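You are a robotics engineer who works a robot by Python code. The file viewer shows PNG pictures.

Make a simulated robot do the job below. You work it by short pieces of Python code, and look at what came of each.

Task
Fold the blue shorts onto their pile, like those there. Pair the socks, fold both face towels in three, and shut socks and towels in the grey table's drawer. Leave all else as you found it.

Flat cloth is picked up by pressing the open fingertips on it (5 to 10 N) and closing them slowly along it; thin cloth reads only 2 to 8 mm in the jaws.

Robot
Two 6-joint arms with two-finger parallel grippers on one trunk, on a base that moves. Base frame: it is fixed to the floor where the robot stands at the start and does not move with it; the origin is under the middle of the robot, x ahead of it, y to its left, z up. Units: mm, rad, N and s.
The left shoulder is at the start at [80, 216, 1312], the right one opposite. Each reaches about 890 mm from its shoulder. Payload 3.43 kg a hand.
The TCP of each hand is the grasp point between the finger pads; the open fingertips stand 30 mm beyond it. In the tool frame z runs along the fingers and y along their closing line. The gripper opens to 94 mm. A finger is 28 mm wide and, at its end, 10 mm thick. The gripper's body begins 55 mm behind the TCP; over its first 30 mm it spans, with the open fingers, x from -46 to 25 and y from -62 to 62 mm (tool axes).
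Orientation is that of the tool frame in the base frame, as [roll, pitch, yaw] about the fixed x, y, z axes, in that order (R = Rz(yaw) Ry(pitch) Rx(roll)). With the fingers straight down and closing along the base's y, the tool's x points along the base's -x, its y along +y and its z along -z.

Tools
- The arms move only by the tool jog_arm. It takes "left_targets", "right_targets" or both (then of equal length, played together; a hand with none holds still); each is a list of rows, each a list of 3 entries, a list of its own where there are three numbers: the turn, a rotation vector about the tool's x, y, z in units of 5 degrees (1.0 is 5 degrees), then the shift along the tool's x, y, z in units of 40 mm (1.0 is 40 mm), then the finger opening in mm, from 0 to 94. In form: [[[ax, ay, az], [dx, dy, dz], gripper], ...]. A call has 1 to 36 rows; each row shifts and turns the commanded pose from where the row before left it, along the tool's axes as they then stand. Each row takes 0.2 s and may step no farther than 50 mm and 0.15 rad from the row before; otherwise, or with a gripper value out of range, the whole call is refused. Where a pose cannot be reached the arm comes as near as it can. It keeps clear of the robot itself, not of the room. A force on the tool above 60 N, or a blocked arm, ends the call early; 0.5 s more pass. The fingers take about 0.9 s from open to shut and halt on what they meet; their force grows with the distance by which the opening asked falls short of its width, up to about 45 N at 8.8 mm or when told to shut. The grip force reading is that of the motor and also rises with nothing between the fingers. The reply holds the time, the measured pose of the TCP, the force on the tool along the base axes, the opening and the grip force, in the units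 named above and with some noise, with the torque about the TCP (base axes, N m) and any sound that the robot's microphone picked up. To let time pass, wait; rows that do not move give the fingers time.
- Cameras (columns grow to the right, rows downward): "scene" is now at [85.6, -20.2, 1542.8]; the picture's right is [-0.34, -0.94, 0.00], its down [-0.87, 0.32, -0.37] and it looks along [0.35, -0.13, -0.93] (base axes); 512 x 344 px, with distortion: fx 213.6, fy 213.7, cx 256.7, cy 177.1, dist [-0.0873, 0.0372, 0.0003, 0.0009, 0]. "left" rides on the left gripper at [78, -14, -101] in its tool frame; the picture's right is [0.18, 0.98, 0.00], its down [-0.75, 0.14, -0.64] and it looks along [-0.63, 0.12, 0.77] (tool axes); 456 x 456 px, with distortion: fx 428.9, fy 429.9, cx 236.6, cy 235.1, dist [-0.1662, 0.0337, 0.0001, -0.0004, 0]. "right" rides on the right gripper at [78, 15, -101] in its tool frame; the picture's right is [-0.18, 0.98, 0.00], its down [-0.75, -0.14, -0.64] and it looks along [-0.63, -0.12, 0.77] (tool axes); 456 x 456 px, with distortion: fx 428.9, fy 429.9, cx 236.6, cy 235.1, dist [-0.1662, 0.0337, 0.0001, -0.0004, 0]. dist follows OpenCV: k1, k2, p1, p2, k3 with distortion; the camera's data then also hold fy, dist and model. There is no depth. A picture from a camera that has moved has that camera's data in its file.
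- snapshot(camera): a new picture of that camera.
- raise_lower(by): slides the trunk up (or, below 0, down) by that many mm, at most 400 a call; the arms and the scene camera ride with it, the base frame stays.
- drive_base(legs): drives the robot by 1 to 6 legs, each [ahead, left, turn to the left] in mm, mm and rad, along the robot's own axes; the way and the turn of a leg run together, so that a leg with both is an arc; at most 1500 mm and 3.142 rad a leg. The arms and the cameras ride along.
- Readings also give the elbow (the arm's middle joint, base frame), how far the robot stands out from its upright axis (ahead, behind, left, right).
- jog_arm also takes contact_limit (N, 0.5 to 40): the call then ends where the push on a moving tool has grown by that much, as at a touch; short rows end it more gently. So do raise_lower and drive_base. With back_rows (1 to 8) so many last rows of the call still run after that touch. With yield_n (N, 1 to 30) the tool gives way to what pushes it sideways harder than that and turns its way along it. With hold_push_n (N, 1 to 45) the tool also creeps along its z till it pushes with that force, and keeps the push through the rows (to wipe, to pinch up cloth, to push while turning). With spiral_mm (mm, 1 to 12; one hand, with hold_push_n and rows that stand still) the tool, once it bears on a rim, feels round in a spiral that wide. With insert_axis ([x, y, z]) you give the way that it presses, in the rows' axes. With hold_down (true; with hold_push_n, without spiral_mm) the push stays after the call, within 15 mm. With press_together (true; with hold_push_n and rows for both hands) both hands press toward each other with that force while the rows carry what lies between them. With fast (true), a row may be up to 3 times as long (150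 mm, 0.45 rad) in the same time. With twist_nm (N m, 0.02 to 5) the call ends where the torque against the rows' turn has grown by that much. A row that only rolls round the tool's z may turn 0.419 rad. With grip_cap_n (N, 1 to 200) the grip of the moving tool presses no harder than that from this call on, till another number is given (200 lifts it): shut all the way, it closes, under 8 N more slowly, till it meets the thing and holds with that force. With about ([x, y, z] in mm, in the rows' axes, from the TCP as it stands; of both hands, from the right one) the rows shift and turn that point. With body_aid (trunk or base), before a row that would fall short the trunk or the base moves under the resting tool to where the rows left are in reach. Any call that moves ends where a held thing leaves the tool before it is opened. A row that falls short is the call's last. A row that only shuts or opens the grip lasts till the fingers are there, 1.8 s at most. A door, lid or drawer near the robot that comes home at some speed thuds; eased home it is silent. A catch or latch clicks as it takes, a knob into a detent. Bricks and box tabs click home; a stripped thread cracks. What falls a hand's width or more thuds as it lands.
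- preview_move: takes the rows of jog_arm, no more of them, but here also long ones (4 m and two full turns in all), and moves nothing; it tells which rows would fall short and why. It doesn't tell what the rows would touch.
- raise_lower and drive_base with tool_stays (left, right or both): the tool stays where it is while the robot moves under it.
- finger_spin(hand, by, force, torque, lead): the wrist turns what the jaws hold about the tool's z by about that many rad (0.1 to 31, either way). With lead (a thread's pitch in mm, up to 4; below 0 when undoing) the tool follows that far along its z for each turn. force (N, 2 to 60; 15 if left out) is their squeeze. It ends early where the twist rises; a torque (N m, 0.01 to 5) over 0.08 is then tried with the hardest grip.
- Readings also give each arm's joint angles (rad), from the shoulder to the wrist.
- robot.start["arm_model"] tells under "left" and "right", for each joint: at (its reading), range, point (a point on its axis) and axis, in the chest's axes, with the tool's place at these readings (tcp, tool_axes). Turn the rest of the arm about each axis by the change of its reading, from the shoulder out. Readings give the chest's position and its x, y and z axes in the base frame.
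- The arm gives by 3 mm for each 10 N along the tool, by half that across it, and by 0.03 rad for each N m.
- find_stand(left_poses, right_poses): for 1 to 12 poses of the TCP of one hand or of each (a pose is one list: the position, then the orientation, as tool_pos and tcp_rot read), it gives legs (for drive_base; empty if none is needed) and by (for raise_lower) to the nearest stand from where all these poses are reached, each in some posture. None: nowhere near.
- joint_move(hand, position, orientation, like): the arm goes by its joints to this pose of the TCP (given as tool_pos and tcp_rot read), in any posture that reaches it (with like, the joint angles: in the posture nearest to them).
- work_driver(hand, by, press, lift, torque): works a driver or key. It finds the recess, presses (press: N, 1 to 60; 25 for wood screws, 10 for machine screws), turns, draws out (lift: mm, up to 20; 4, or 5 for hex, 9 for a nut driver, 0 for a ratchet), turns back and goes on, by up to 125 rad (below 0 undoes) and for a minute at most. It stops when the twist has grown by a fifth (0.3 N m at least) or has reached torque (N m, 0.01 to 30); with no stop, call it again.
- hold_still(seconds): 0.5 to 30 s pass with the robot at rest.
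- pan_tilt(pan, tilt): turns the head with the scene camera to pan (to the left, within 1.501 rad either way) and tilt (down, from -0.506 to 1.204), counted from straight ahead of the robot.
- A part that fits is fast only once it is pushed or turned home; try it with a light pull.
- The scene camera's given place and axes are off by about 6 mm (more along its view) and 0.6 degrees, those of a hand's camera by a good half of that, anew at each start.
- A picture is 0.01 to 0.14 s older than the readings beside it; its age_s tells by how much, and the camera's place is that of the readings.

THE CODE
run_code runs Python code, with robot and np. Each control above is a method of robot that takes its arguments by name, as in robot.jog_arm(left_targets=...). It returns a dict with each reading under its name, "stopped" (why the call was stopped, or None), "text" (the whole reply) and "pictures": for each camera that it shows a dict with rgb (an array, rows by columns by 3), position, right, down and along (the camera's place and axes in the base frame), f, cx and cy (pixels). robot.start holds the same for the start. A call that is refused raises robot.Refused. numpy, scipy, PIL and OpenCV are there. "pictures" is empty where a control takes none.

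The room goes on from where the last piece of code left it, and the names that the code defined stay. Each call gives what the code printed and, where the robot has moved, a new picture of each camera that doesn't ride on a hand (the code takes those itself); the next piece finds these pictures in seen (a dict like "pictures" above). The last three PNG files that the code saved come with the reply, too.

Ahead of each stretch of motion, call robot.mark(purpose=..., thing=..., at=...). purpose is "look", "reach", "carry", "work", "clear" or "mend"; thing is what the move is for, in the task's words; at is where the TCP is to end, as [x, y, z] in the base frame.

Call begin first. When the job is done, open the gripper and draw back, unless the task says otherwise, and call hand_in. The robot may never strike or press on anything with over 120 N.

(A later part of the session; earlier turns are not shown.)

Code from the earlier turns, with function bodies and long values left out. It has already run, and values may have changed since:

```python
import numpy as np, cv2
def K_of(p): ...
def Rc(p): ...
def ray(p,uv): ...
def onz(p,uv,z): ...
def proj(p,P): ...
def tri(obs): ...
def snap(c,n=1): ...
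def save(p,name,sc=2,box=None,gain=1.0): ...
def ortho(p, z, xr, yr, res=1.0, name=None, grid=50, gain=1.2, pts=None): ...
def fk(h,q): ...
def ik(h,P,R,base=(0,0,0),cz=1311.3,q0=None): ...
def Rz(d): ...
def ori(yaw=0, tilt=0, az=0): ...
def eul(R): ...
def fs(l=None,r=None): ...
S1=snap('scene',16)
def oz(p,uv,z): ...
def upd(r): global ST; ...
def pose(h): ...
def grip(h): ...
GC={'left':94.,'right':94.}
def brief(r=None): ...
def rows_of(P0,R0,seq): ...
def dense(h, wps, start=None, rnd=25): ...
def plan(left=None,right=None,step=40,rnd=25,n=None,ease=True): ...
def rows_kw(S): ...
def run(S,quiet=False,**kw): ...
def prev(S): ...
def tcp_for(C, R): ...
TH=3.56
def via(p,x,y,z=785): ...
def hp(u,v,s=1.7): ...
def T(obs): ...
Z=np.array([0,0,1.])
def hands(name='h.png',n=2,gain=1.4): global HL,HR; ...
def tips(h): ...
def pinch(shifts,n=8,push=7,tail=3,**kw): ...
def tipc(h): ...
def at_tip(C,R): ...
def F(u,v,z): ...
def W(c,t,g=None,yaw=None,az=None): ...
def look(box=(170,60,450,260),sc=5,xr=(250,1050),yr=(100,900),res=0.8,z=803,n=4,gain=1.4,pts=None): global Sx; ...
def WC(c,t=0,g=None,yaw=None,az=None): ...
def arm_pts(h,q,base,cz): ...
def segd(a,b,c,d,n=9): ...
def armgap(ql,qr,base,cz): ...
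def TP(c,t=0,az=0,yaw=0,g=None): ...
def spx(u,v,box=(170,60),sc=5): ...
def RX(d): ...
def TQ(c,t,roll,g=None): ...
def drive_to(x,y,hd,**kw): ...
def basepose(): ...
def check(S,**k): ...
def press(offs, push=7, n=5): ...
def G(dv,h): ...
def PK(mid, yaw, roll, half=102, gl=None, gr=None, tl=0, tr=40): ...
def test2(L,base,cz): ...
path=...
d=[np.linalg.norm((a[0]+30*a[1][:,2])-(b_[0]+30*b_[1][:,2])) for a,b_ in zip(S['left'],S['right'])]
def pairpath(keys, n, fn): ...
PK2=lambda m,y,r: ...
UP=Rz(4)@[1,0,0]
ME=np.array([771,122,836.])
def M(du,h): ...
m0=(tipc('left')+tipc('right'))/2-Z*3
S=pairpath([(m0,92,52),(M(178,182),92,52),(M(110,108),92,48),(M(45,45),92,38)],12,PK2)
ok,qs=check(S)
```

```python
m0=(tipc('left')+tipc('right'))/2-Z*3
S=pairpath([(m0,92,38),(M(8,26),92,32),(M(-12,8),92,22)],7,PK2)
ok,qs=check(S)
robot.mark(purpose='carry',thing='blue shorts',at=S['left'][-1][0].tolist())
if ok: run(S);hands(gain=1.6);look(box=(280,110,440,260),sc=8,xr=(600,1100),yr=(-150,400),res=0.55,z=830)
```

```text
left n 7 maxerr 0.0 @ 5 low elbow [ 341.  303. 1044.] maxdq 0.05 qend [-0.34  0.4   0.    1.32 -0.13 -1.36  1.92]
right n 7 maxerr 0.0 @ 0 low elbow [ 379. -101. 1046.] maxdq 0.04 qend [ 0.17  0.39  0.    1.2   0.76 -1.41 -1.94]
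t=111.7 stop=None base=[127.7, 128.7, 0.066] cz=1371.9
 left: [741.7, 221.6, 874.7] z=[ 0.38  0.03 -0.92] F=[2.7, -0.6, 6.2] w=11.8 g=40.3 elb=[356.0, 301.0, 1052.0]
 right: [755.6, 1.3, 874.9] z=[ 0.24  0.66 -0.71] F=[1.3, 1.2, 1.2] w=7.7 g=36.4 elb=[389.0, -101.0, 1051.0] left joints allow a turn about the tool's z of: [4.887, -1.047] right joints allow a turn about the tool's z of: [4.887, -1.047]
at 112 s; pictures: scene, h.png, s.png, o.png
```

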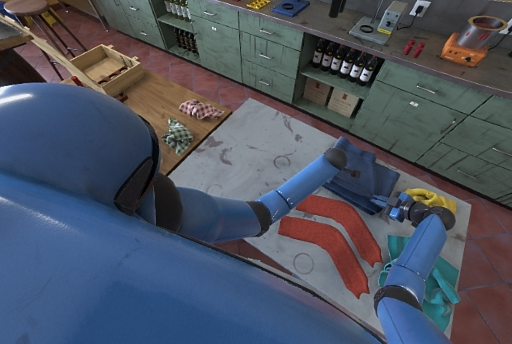

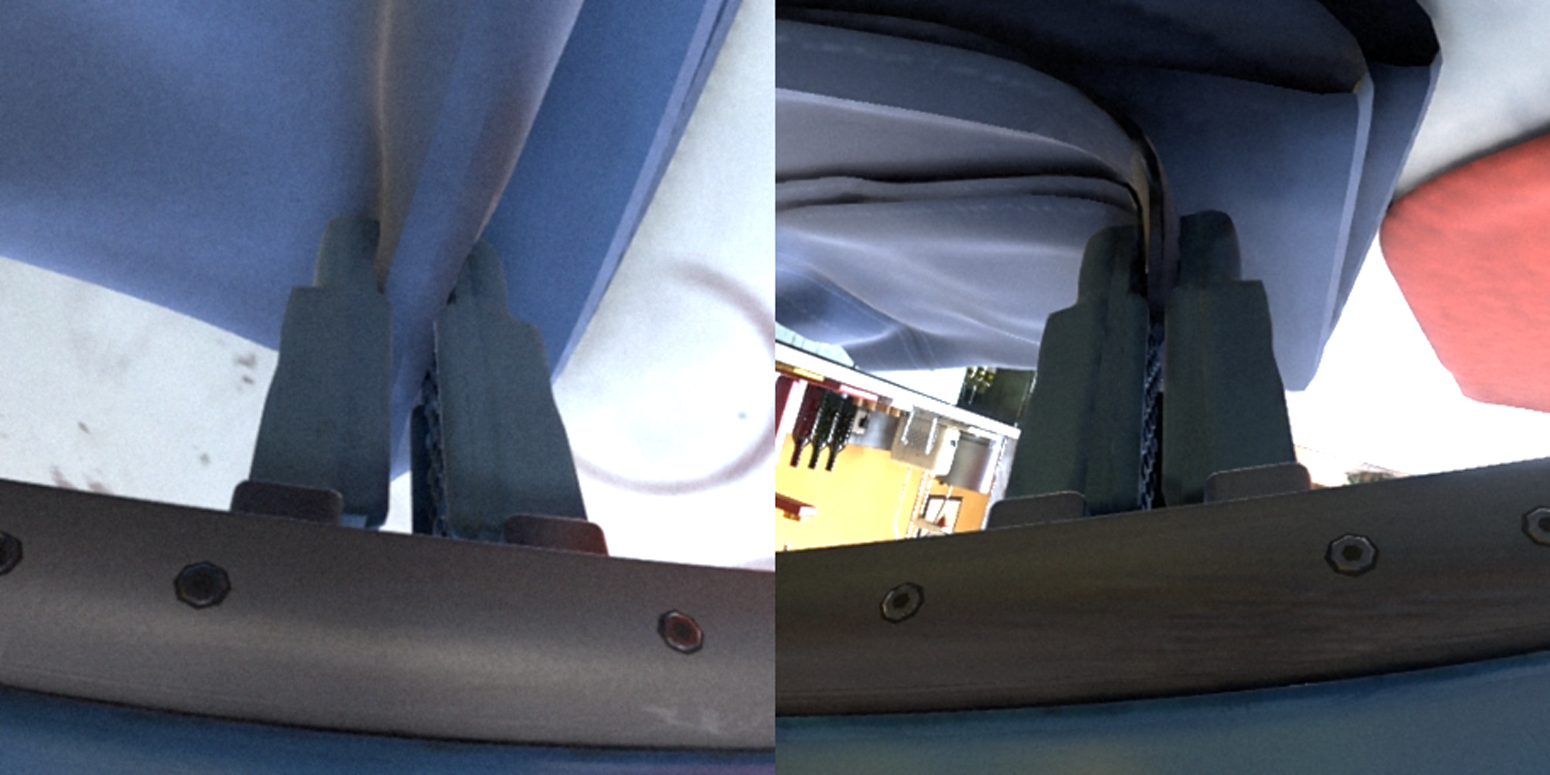

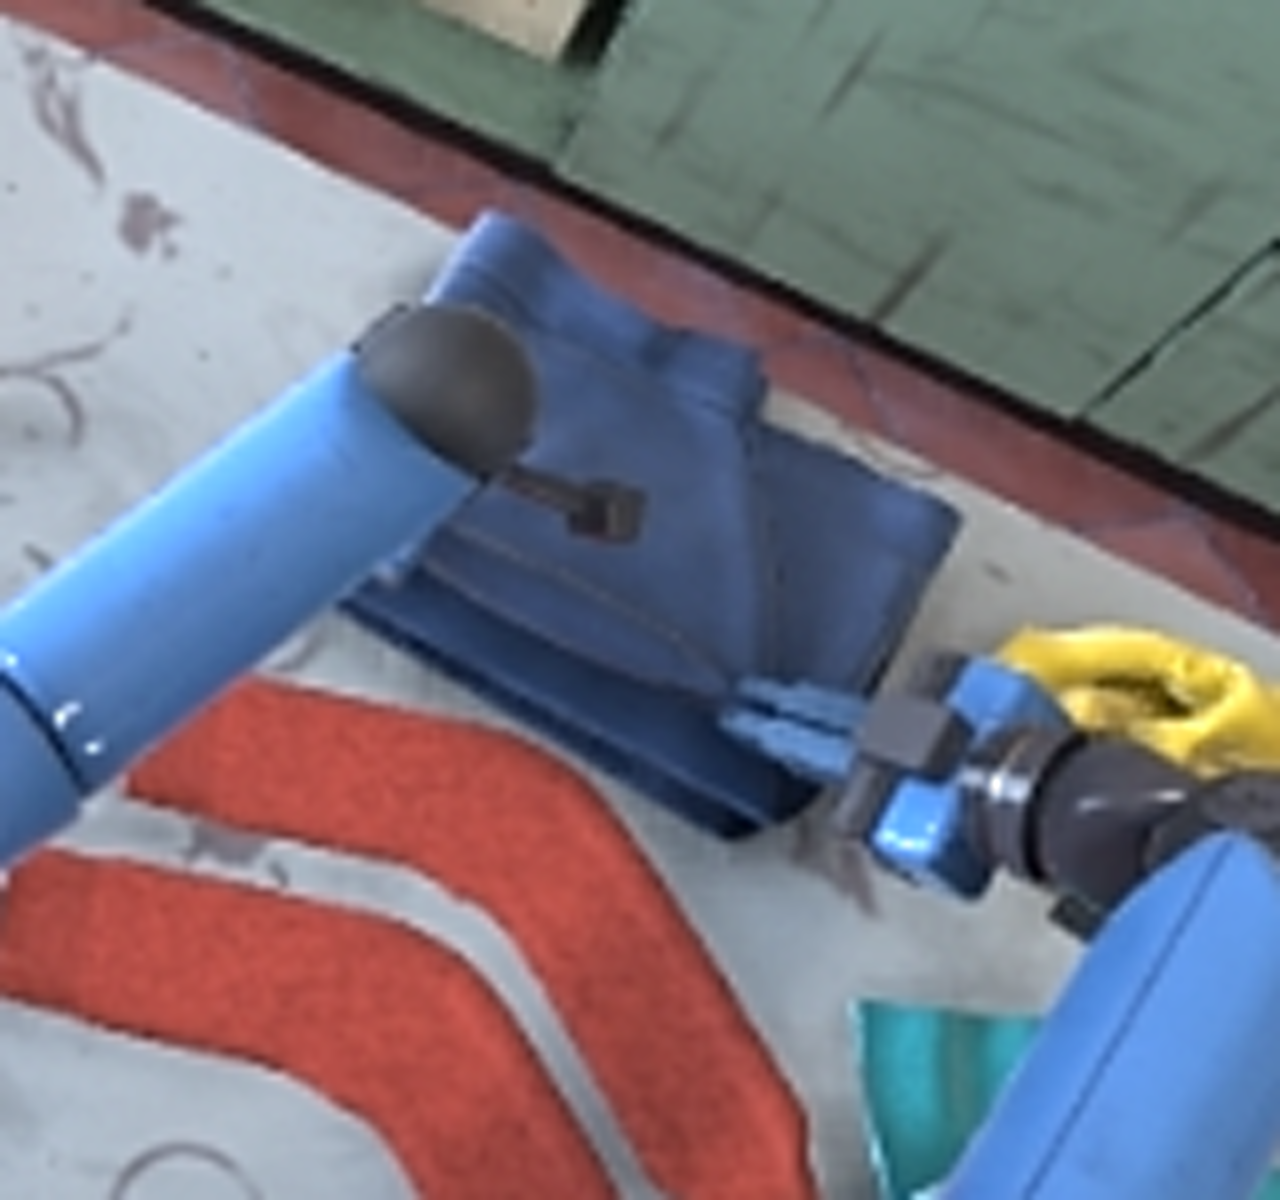

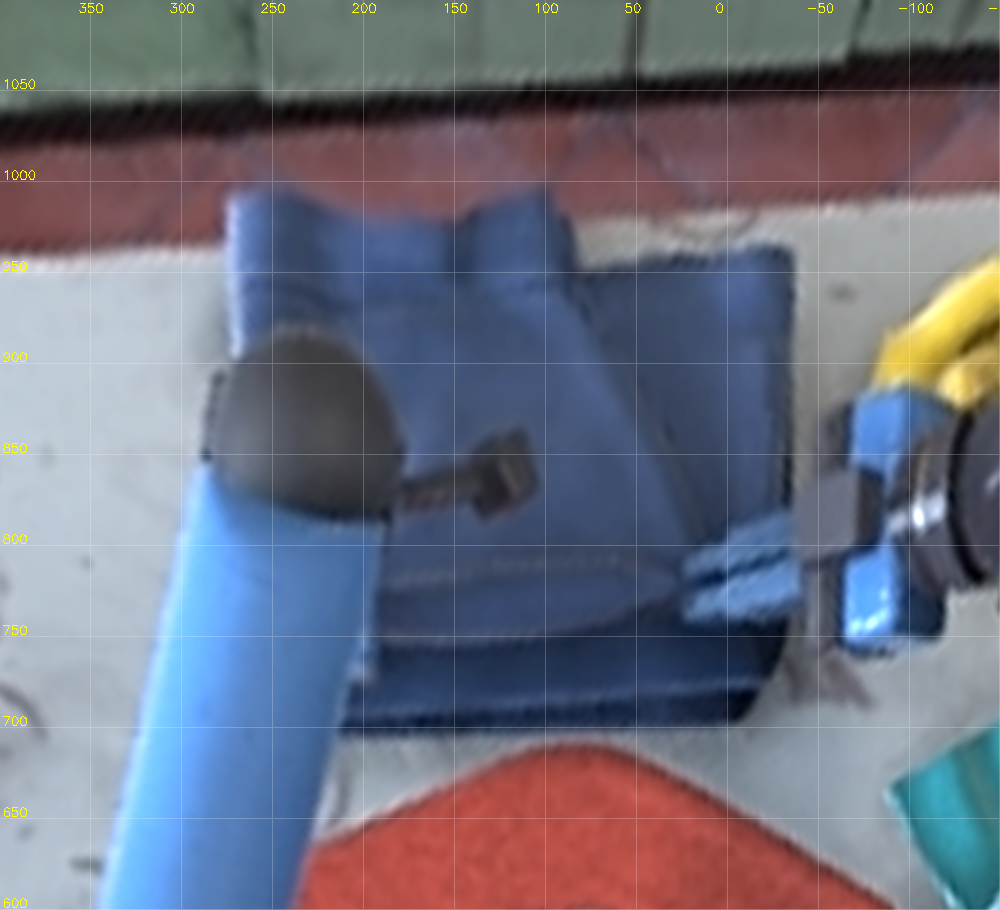

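```python
S={'left':[],'right':[]}
for (du,h,g,roll) in [(-20,10,22,22),(-29,12,38,22),(-37,14,54,22),(-41,20,58,22),(-45,45,58,22),(-55,80,58,22),(-70,105,55,24)]:
    a,b_=PK2(M(du,h),92,roll);S['left'].append((a[0],a[1],g));S['right'].append((b_[0],b_[1],g))
ok,qs=check(S)
robot.mark(purpose='clear',thing='blue shorts',at=S['left'][-1][0].tolist())
if ok: run(S);hands(gain=1.6);look(box=(280,110,440,260),sc=8,xr=(600,1100),yr=(-150,400),res=0.55,z=830)
```

```text
left n 7 maxerr 0.0 @ 2 low elbow [ 318.  304. 1034.] maxdq 0.12 qend [-0.39  0.28  0.    1.79 -0.16 -1.68  1.91]
right n 7 maxerr 0.0 @ 2 low elbow [ 337.  -99. 1028.] maxdq 0.13 qend [ 0.2   0.23  0.    1.72  0.77 -1.67 -1.73]
t=114.1 stop=None base=[127.6, 128.7, 0.066] cz=1371.8
 left: [682.3, 216.6, 966.4] z=[ 0.39  0.03 -0.92] F=[1.5, 0.4, 0.1] w=55.0 g=0.0 elb=[320.0, 304.0, 1035.0]
 right: [696.9, -4.3, 969.5] z=[ 0.26  0.66 -0.7 ] F=[-0.3, 0.4, -0.2] w=54.7 g=0.1 elb=[338.0, -99.0, 1029.0] left joints allow a turn about the tool's z of: [4.887, -1.047] right joints allow a turn about the tool's z of: [4.712, -1.222]
at 114 s; pictures: scene, h.png, s.png, o.png
```

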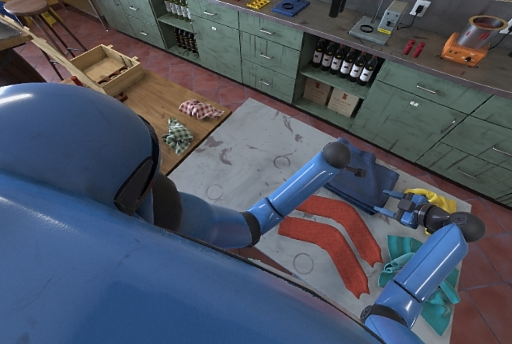

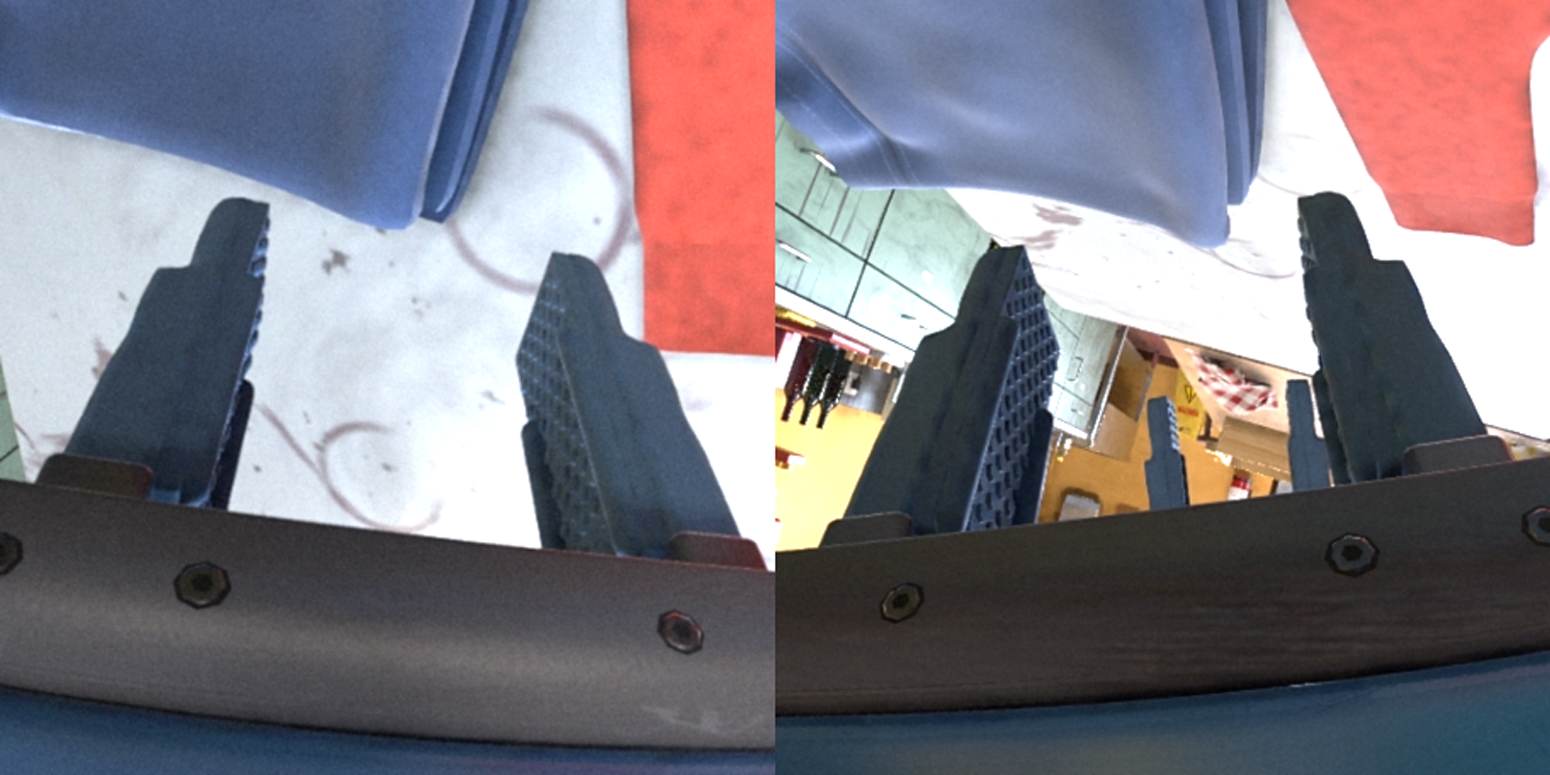

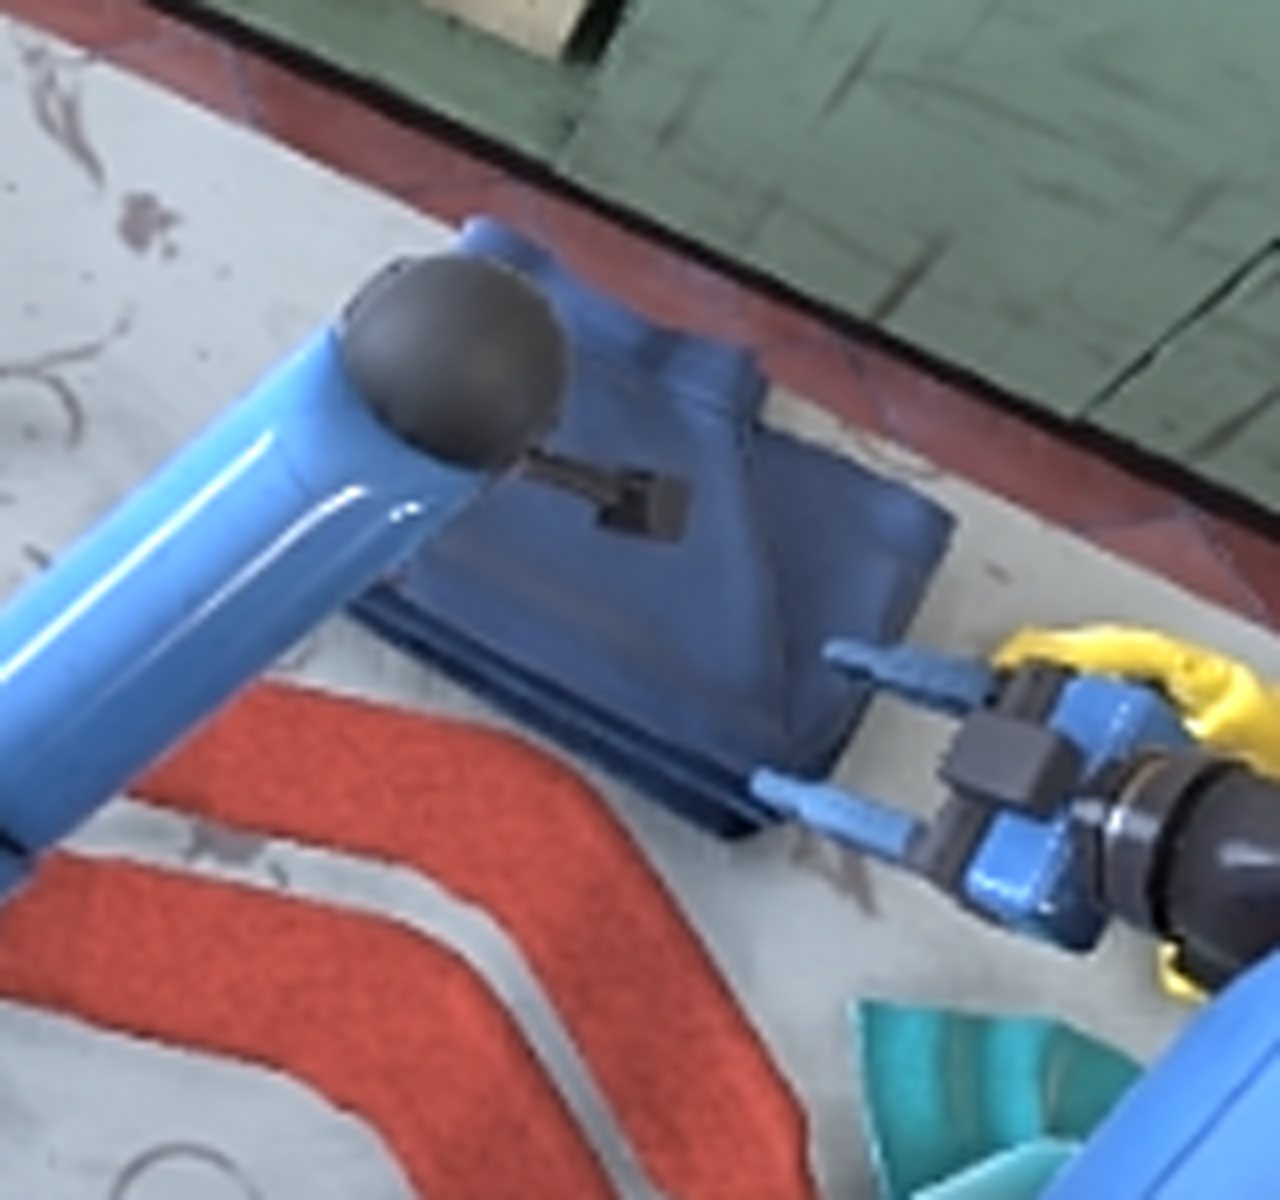

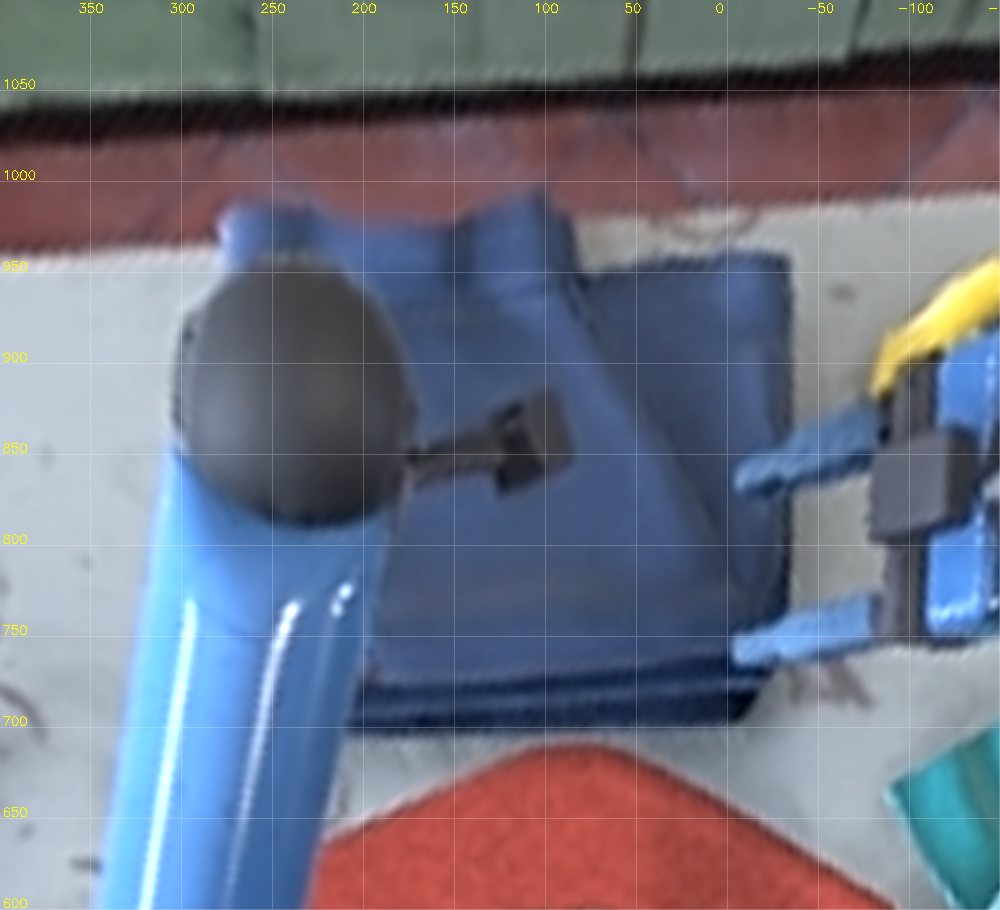

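```python
Sx=snap('scene',8)
raw=ortho(Sx,804,(330,780),(-180,340),0.45,'o.png',gain=1.3)
_=ortho(S1,804,(330,780),(-180,340),0.45,'o1.png',gain=1.3)
print(oz(HL,[hp(645,350),hp(775,357),hp(628,0)],804).tolist(),oz(HR,[hp(1398-775,228),hp(1532-775,243)],804).tolist())
```

```text
[[628.0, 284.0, 804.0], [583.0, 263.0, 804.0], [685.0, 168.0, 804.0]] [[629.0, 284.0, 804.0], [558.0, 253.0, 804.0]]
at 114 s; pictures: o.png, o1.png
```

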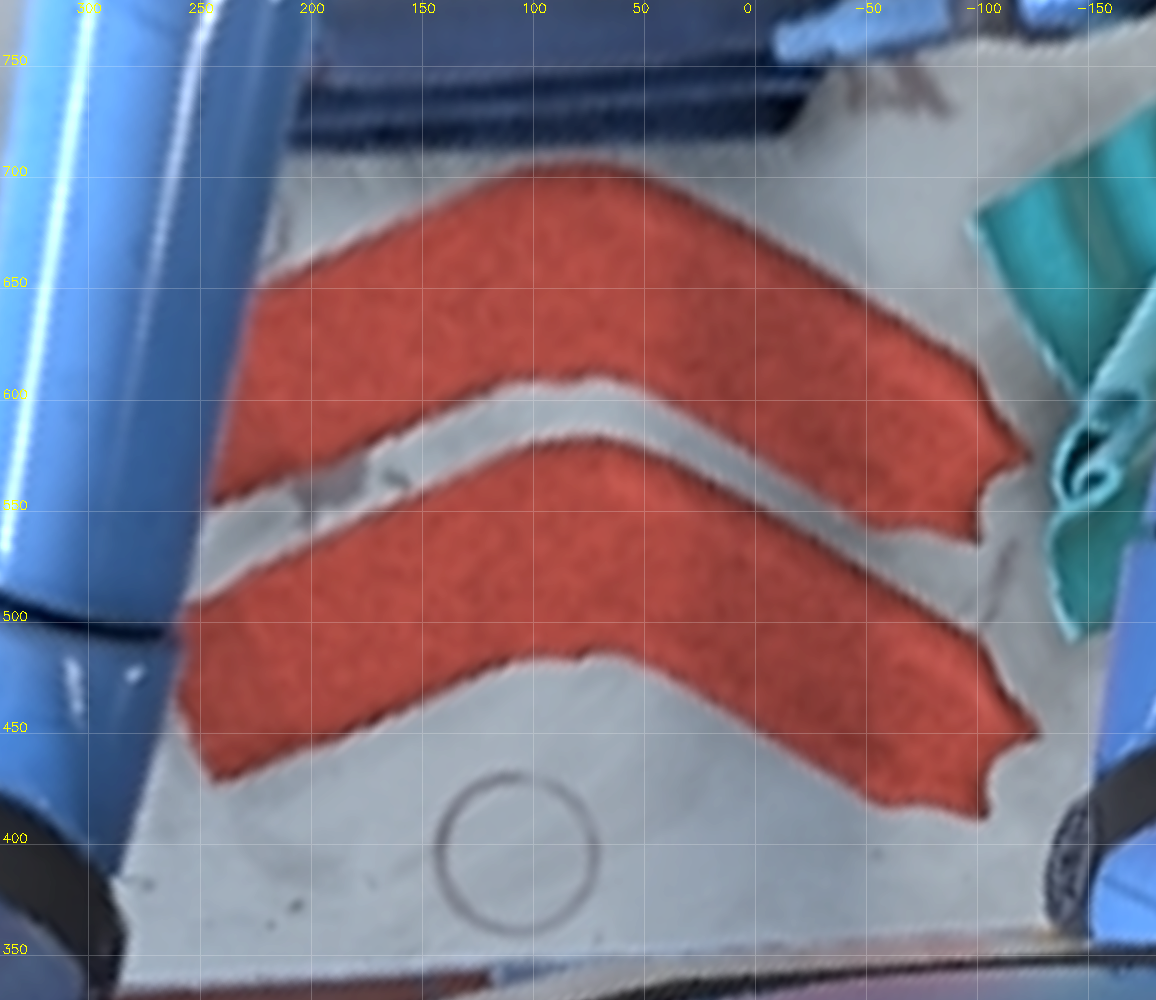

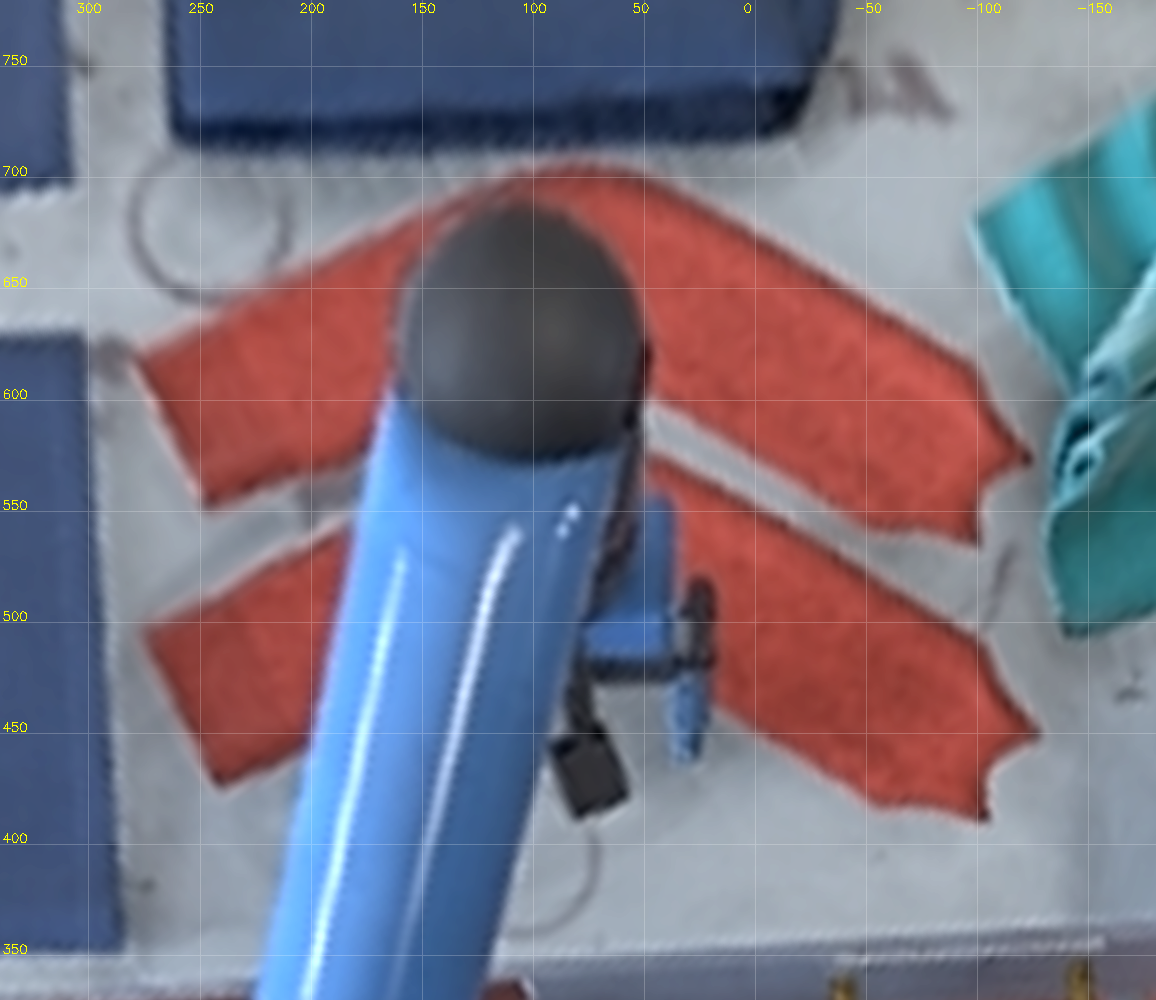

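```python
OP=40
RLs=ori(22);RRs=ori(-27)
cL=np.array([612,208,803.]);cR=np.array([598,-48,803.])
S=plan(left=[(at_tip(cL+[15,0,85],ori(40,5,0)),ori(40,5,0),48),(at_tip(cL+Z*16,RLs),RLs,OP)],right=[(at_tip(cR+[20,15,95],ori(-5,8,0)),ori(-5,8,0),48),(at_tip(cR+Z*16,RRs),RRs,OP)],step=45)
ok,qs=check(S);prev(S)
robot.mark(purpose='reach',thing='socks',at=S['left'][-1][0].tolist())
if ok: run(S);hands(gain=1.2);look(box=(280,110,440,260),sc=8,xr=(600,1100),yr=(-150,400),res=0.55,z=835)
```

```text
left n 20 maxerr 0.0 @ 13 low elbow [ 309.  308. 1030.] maxdq 0.06 qend [-0.39  0.25  0.    1.51  0.   -1.76  0.7 ]
right n 20 maxerr 0.0 @ 10 low elbow [ 275.  -81. 1012.] maxdq 0.13 qend [-0.02  0.08  0.    1.74 -0.   -1.81  0.56]
every row is in reach
t=118.5 stop=None base=[127.6, 128.7, 0.066] cz=1371.8
 left: [611.7, 207.7, 848.5] z=[ 0.  0. -1.] F=[-1.0, 1.5, 1.9] w=41.0 g=0.0 elb=[309.0, 307.0, 1030.0]
 right: [597.6, -47.1, 849.4] z=[-0. -0. -1.] F=[0.4, -1.3, -0.7] w=41.8 g=0.1 elb=[282.0, -77.0, 1013.0] left joints allow a turn about the tool's z of: [3.665, -2.269] right joints allow a turn about the tool's z of: [2.443, -3.491]
at 118 s; pictures: scene, h.png, s.png, o.png
```

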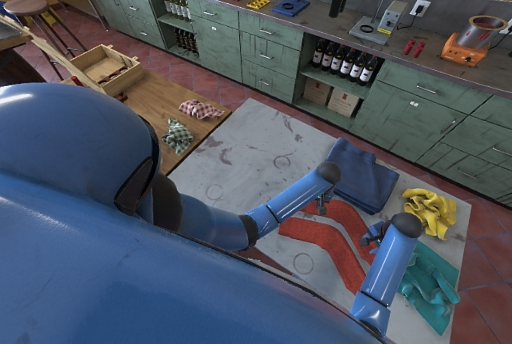

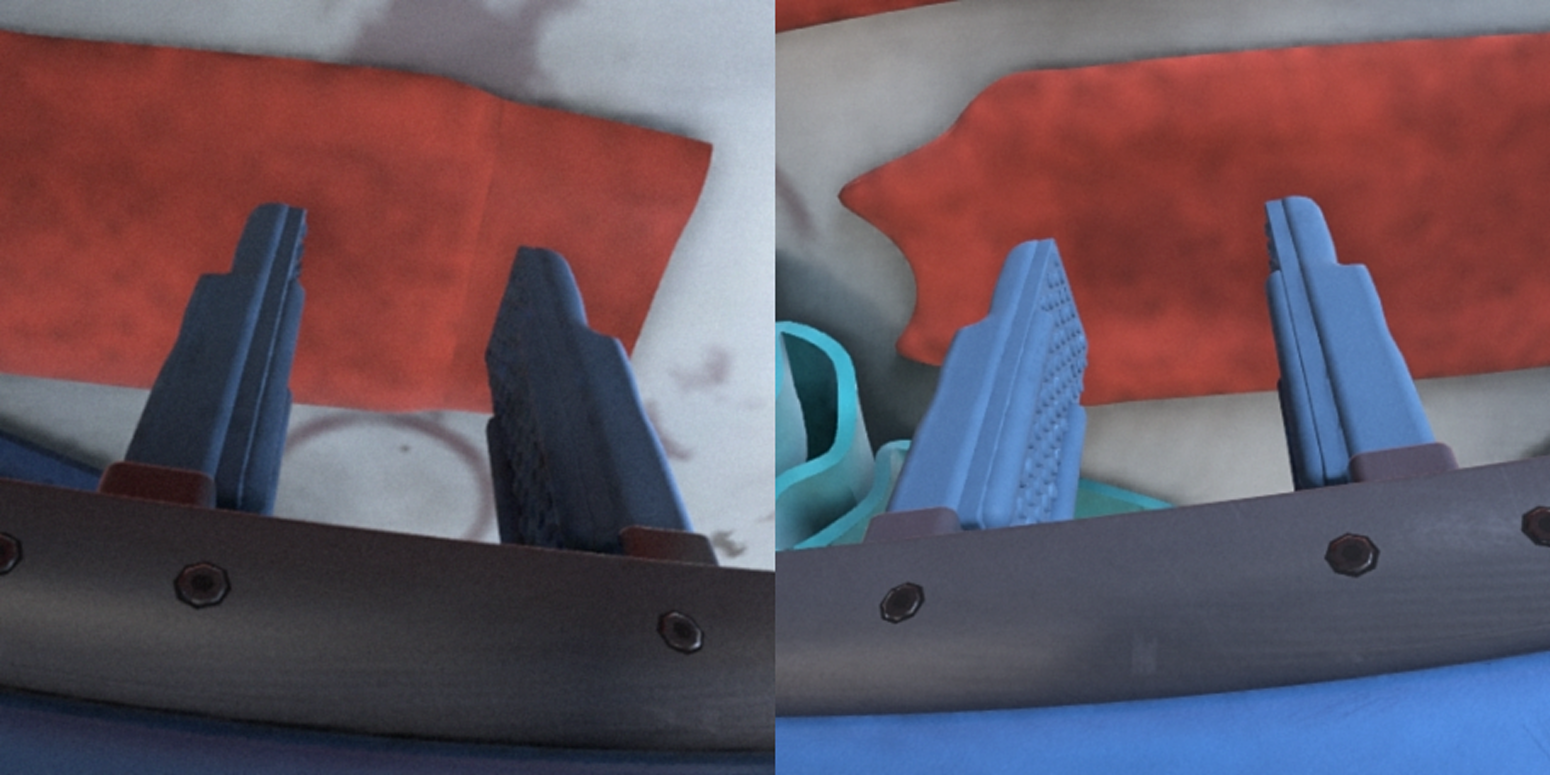

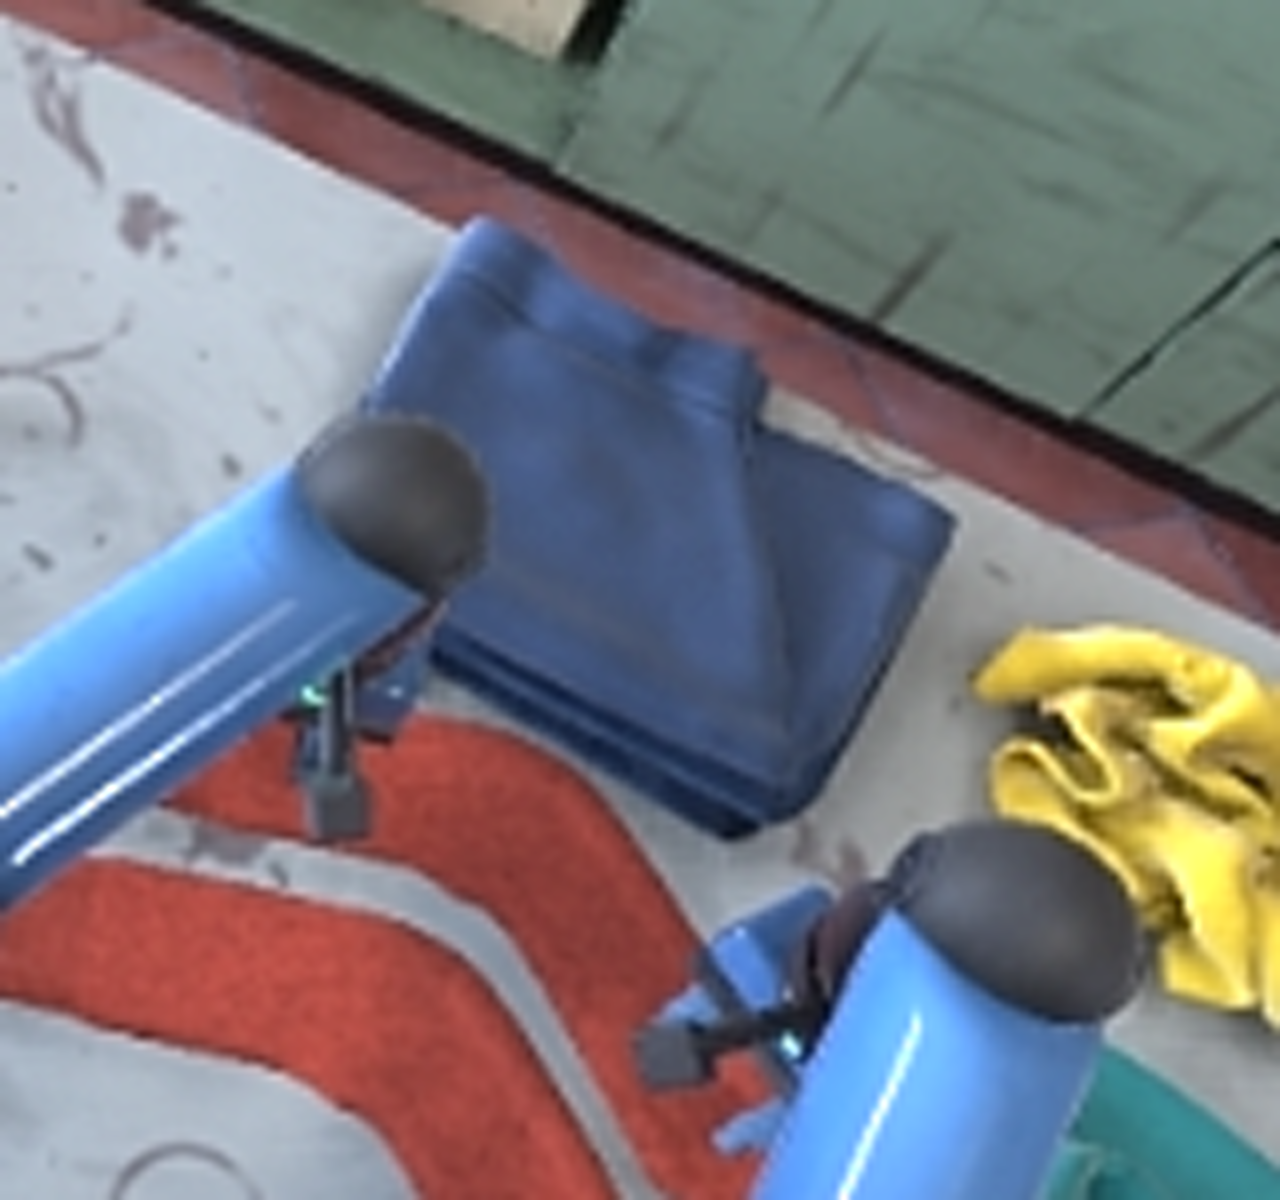

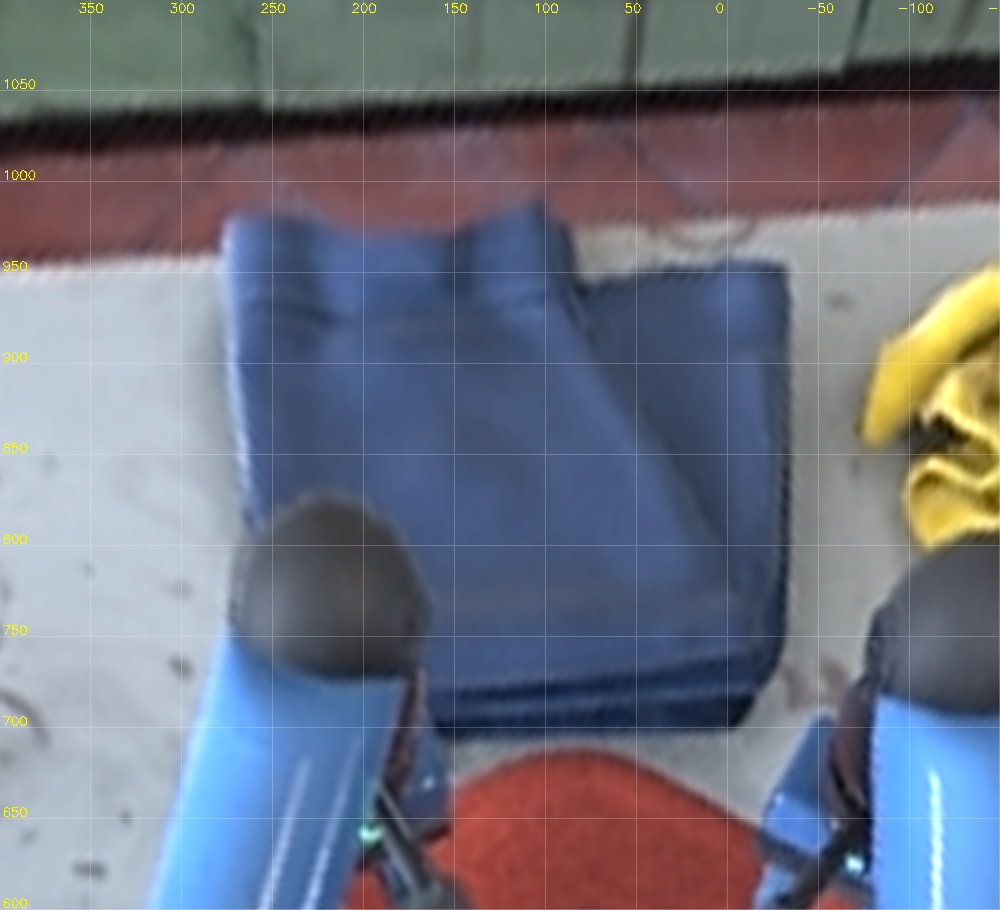

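```python
robot.mark(purpose='reach',thing='socks',at=at_tip(cL,RLs).tolist())
r=press({'left':[1,1,-11],'right':[2,-3,-12]},push=7);brief(r)
pl0,pr0=tipc('left'),tipc('right');print(pl0,pr0)
r=pinch({'left':-RLs[:,1]*15,'right':RRs[:,1]*15},push=7,n=7)
hands(gain=1.2)
```

```text
t=120.5 stop=None base=[127.6, 128.7, 0.066] cz=1371.9
 left: [612.5, 209.2, 832.7] z=[ 0.  0. -1.] F=[0.3, 2.9, 5.1] w=39.8 g=0.1 elb=[309.0, 308.0, 1030.0]
 right: [600.1, -50.0, 832.3] z=[ 0. -0. -1.] F=[-0.1, -0.2, 7.6] w=39.7 g=0.0 elb=[283.0, -78.0, 1014.0] left joints allow a turn about the tool's z of: [3.665, -2.269] right joints allow a turn about the tool's z of: [2.443, -3.491]
[612.62121643 209.30044512 802.70041305] [600.14789892 -50.03814481 802.30006249]
t=122.7 stop=None base=[127.5, 128.7, 0.066] cz=1371.8
 left: [617.6, 196.3, 832.6] z=[ 0.  0. -1.] F=[-2.6, 3.3, 6.7] w=6.6 g=4.8 elb=[316.0, 302.0, 1034.0]
 right: [606.2, -37.6, 832.4] z=[-0. -0. -1.] F=[-2.2, -2.0, 6.1] w=3.2 g=45.2 elb=[291.0, -74.0, 1015.0] left joints allow a turn about the tool's z of: [3.665, -2.269] right joints allow a turn about the tool's z of: [2.269, -3.491]
at 123 s; pictures: scene, h.png
```

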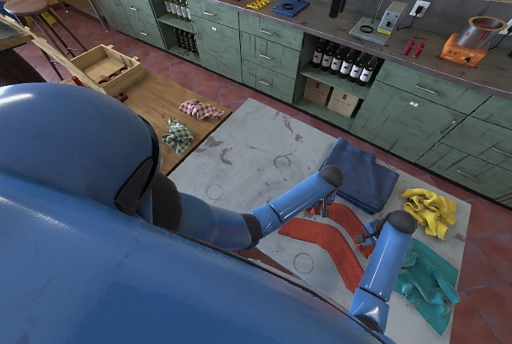

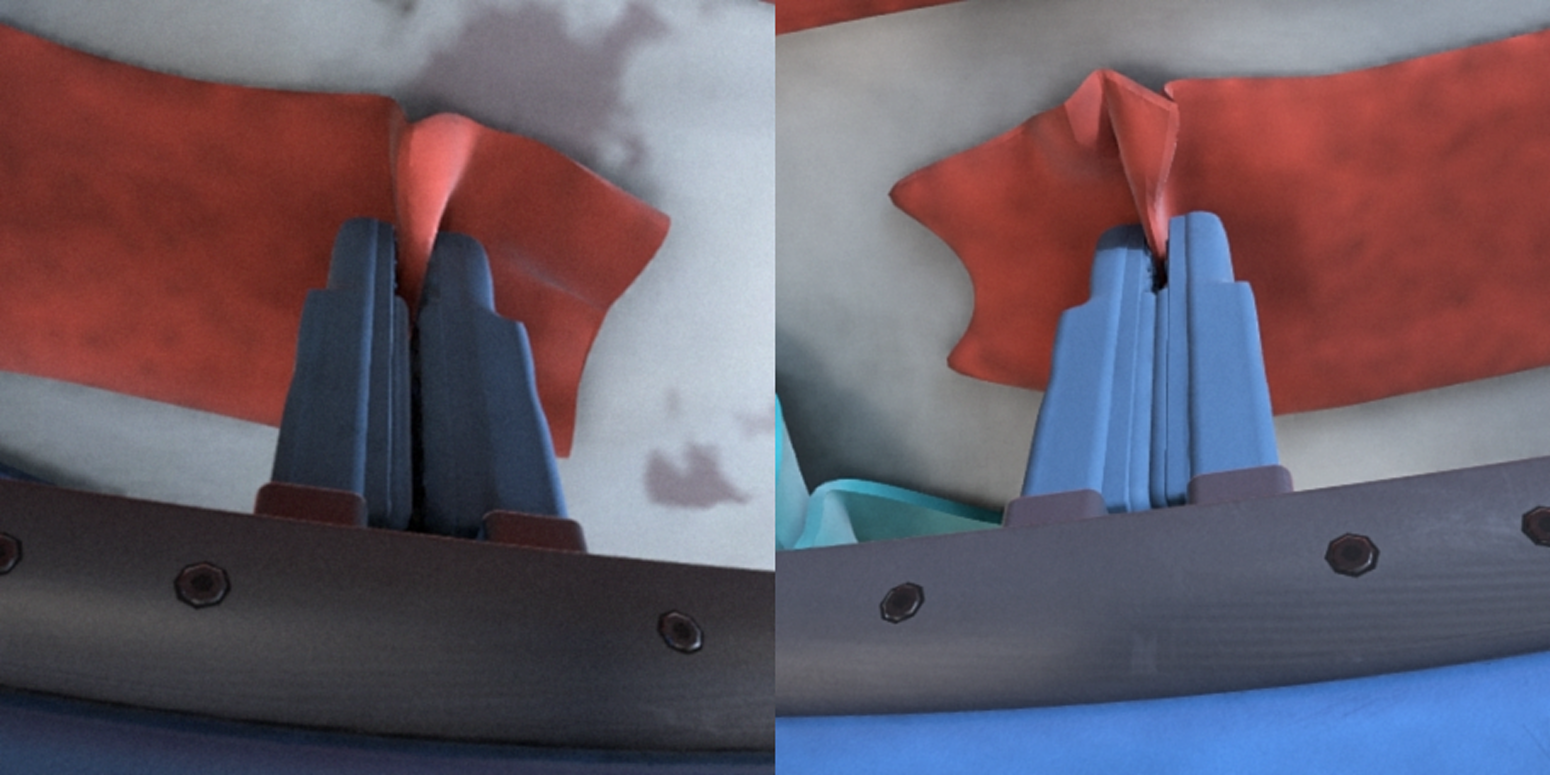

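```python
D=np.array([-124,-4.5,0])
Pl,Rl=pose('left');Pr,Rr=pose('right')
offs=[D*0.05+Z*35,D*0.3+Z*62,D*0.62+Z*60,D*0.88+Z*28,D+Z*7]
S=plan(left=[(Pl+o,RLs,0) for o in offs],right=[(Pr+o,RRs,0) for o in offs],step=24,rnd=14)
ok,qs=check(S)
robot.mark(purpose='carry',thing='socks',at=S['left'][-1][0].tolist())
if ok: run(S);hands(gain=1.2);look(box=(250,170,410,320),sc=8,xr=(330,780),yr=(-180,340),res=0.5,z=805,gain=1.2)
```

```text
left n 9 maxerr 0.0 @ 3 low elbow [ 210.  336. 1009.] maxdq 0.1 qend [-0.54 -0.03  0.    1.83  0.   -1.8   0.85]
right n 9 maxerr 0.0 @ 1 low elbow [ 215.  -83. 1008.] maxdq 0.09 qend [-0.08 -0.24  0.    2.03 -0.   -1.79  0.62]
t=124.9 stop=None base=[127.6, 128.7, 0.066] cz=1372.0
 left: [494.8, 190.6, 837.9] z=[-0.  0. -1.] F=[0.2, 3.6, 4.7] w=3.0 g=45.0 elb=[213.0, 335.0, 1009.0]
 right: [482.5, -41.9, 837.2] z=[ 0.01  0.   -1.  ] F=[1.2, -0.1, 2.5] w=3.2 g=45.0 elb=[167.0, -91.0, 1012.0] left joints allow a turn about the tool's z of: [3.84, -2.094] right joints allow a turn about the tool's z of: [2.269, -3.491]
at 125 s; pictures: scene, h.png, s.png, o.png
```

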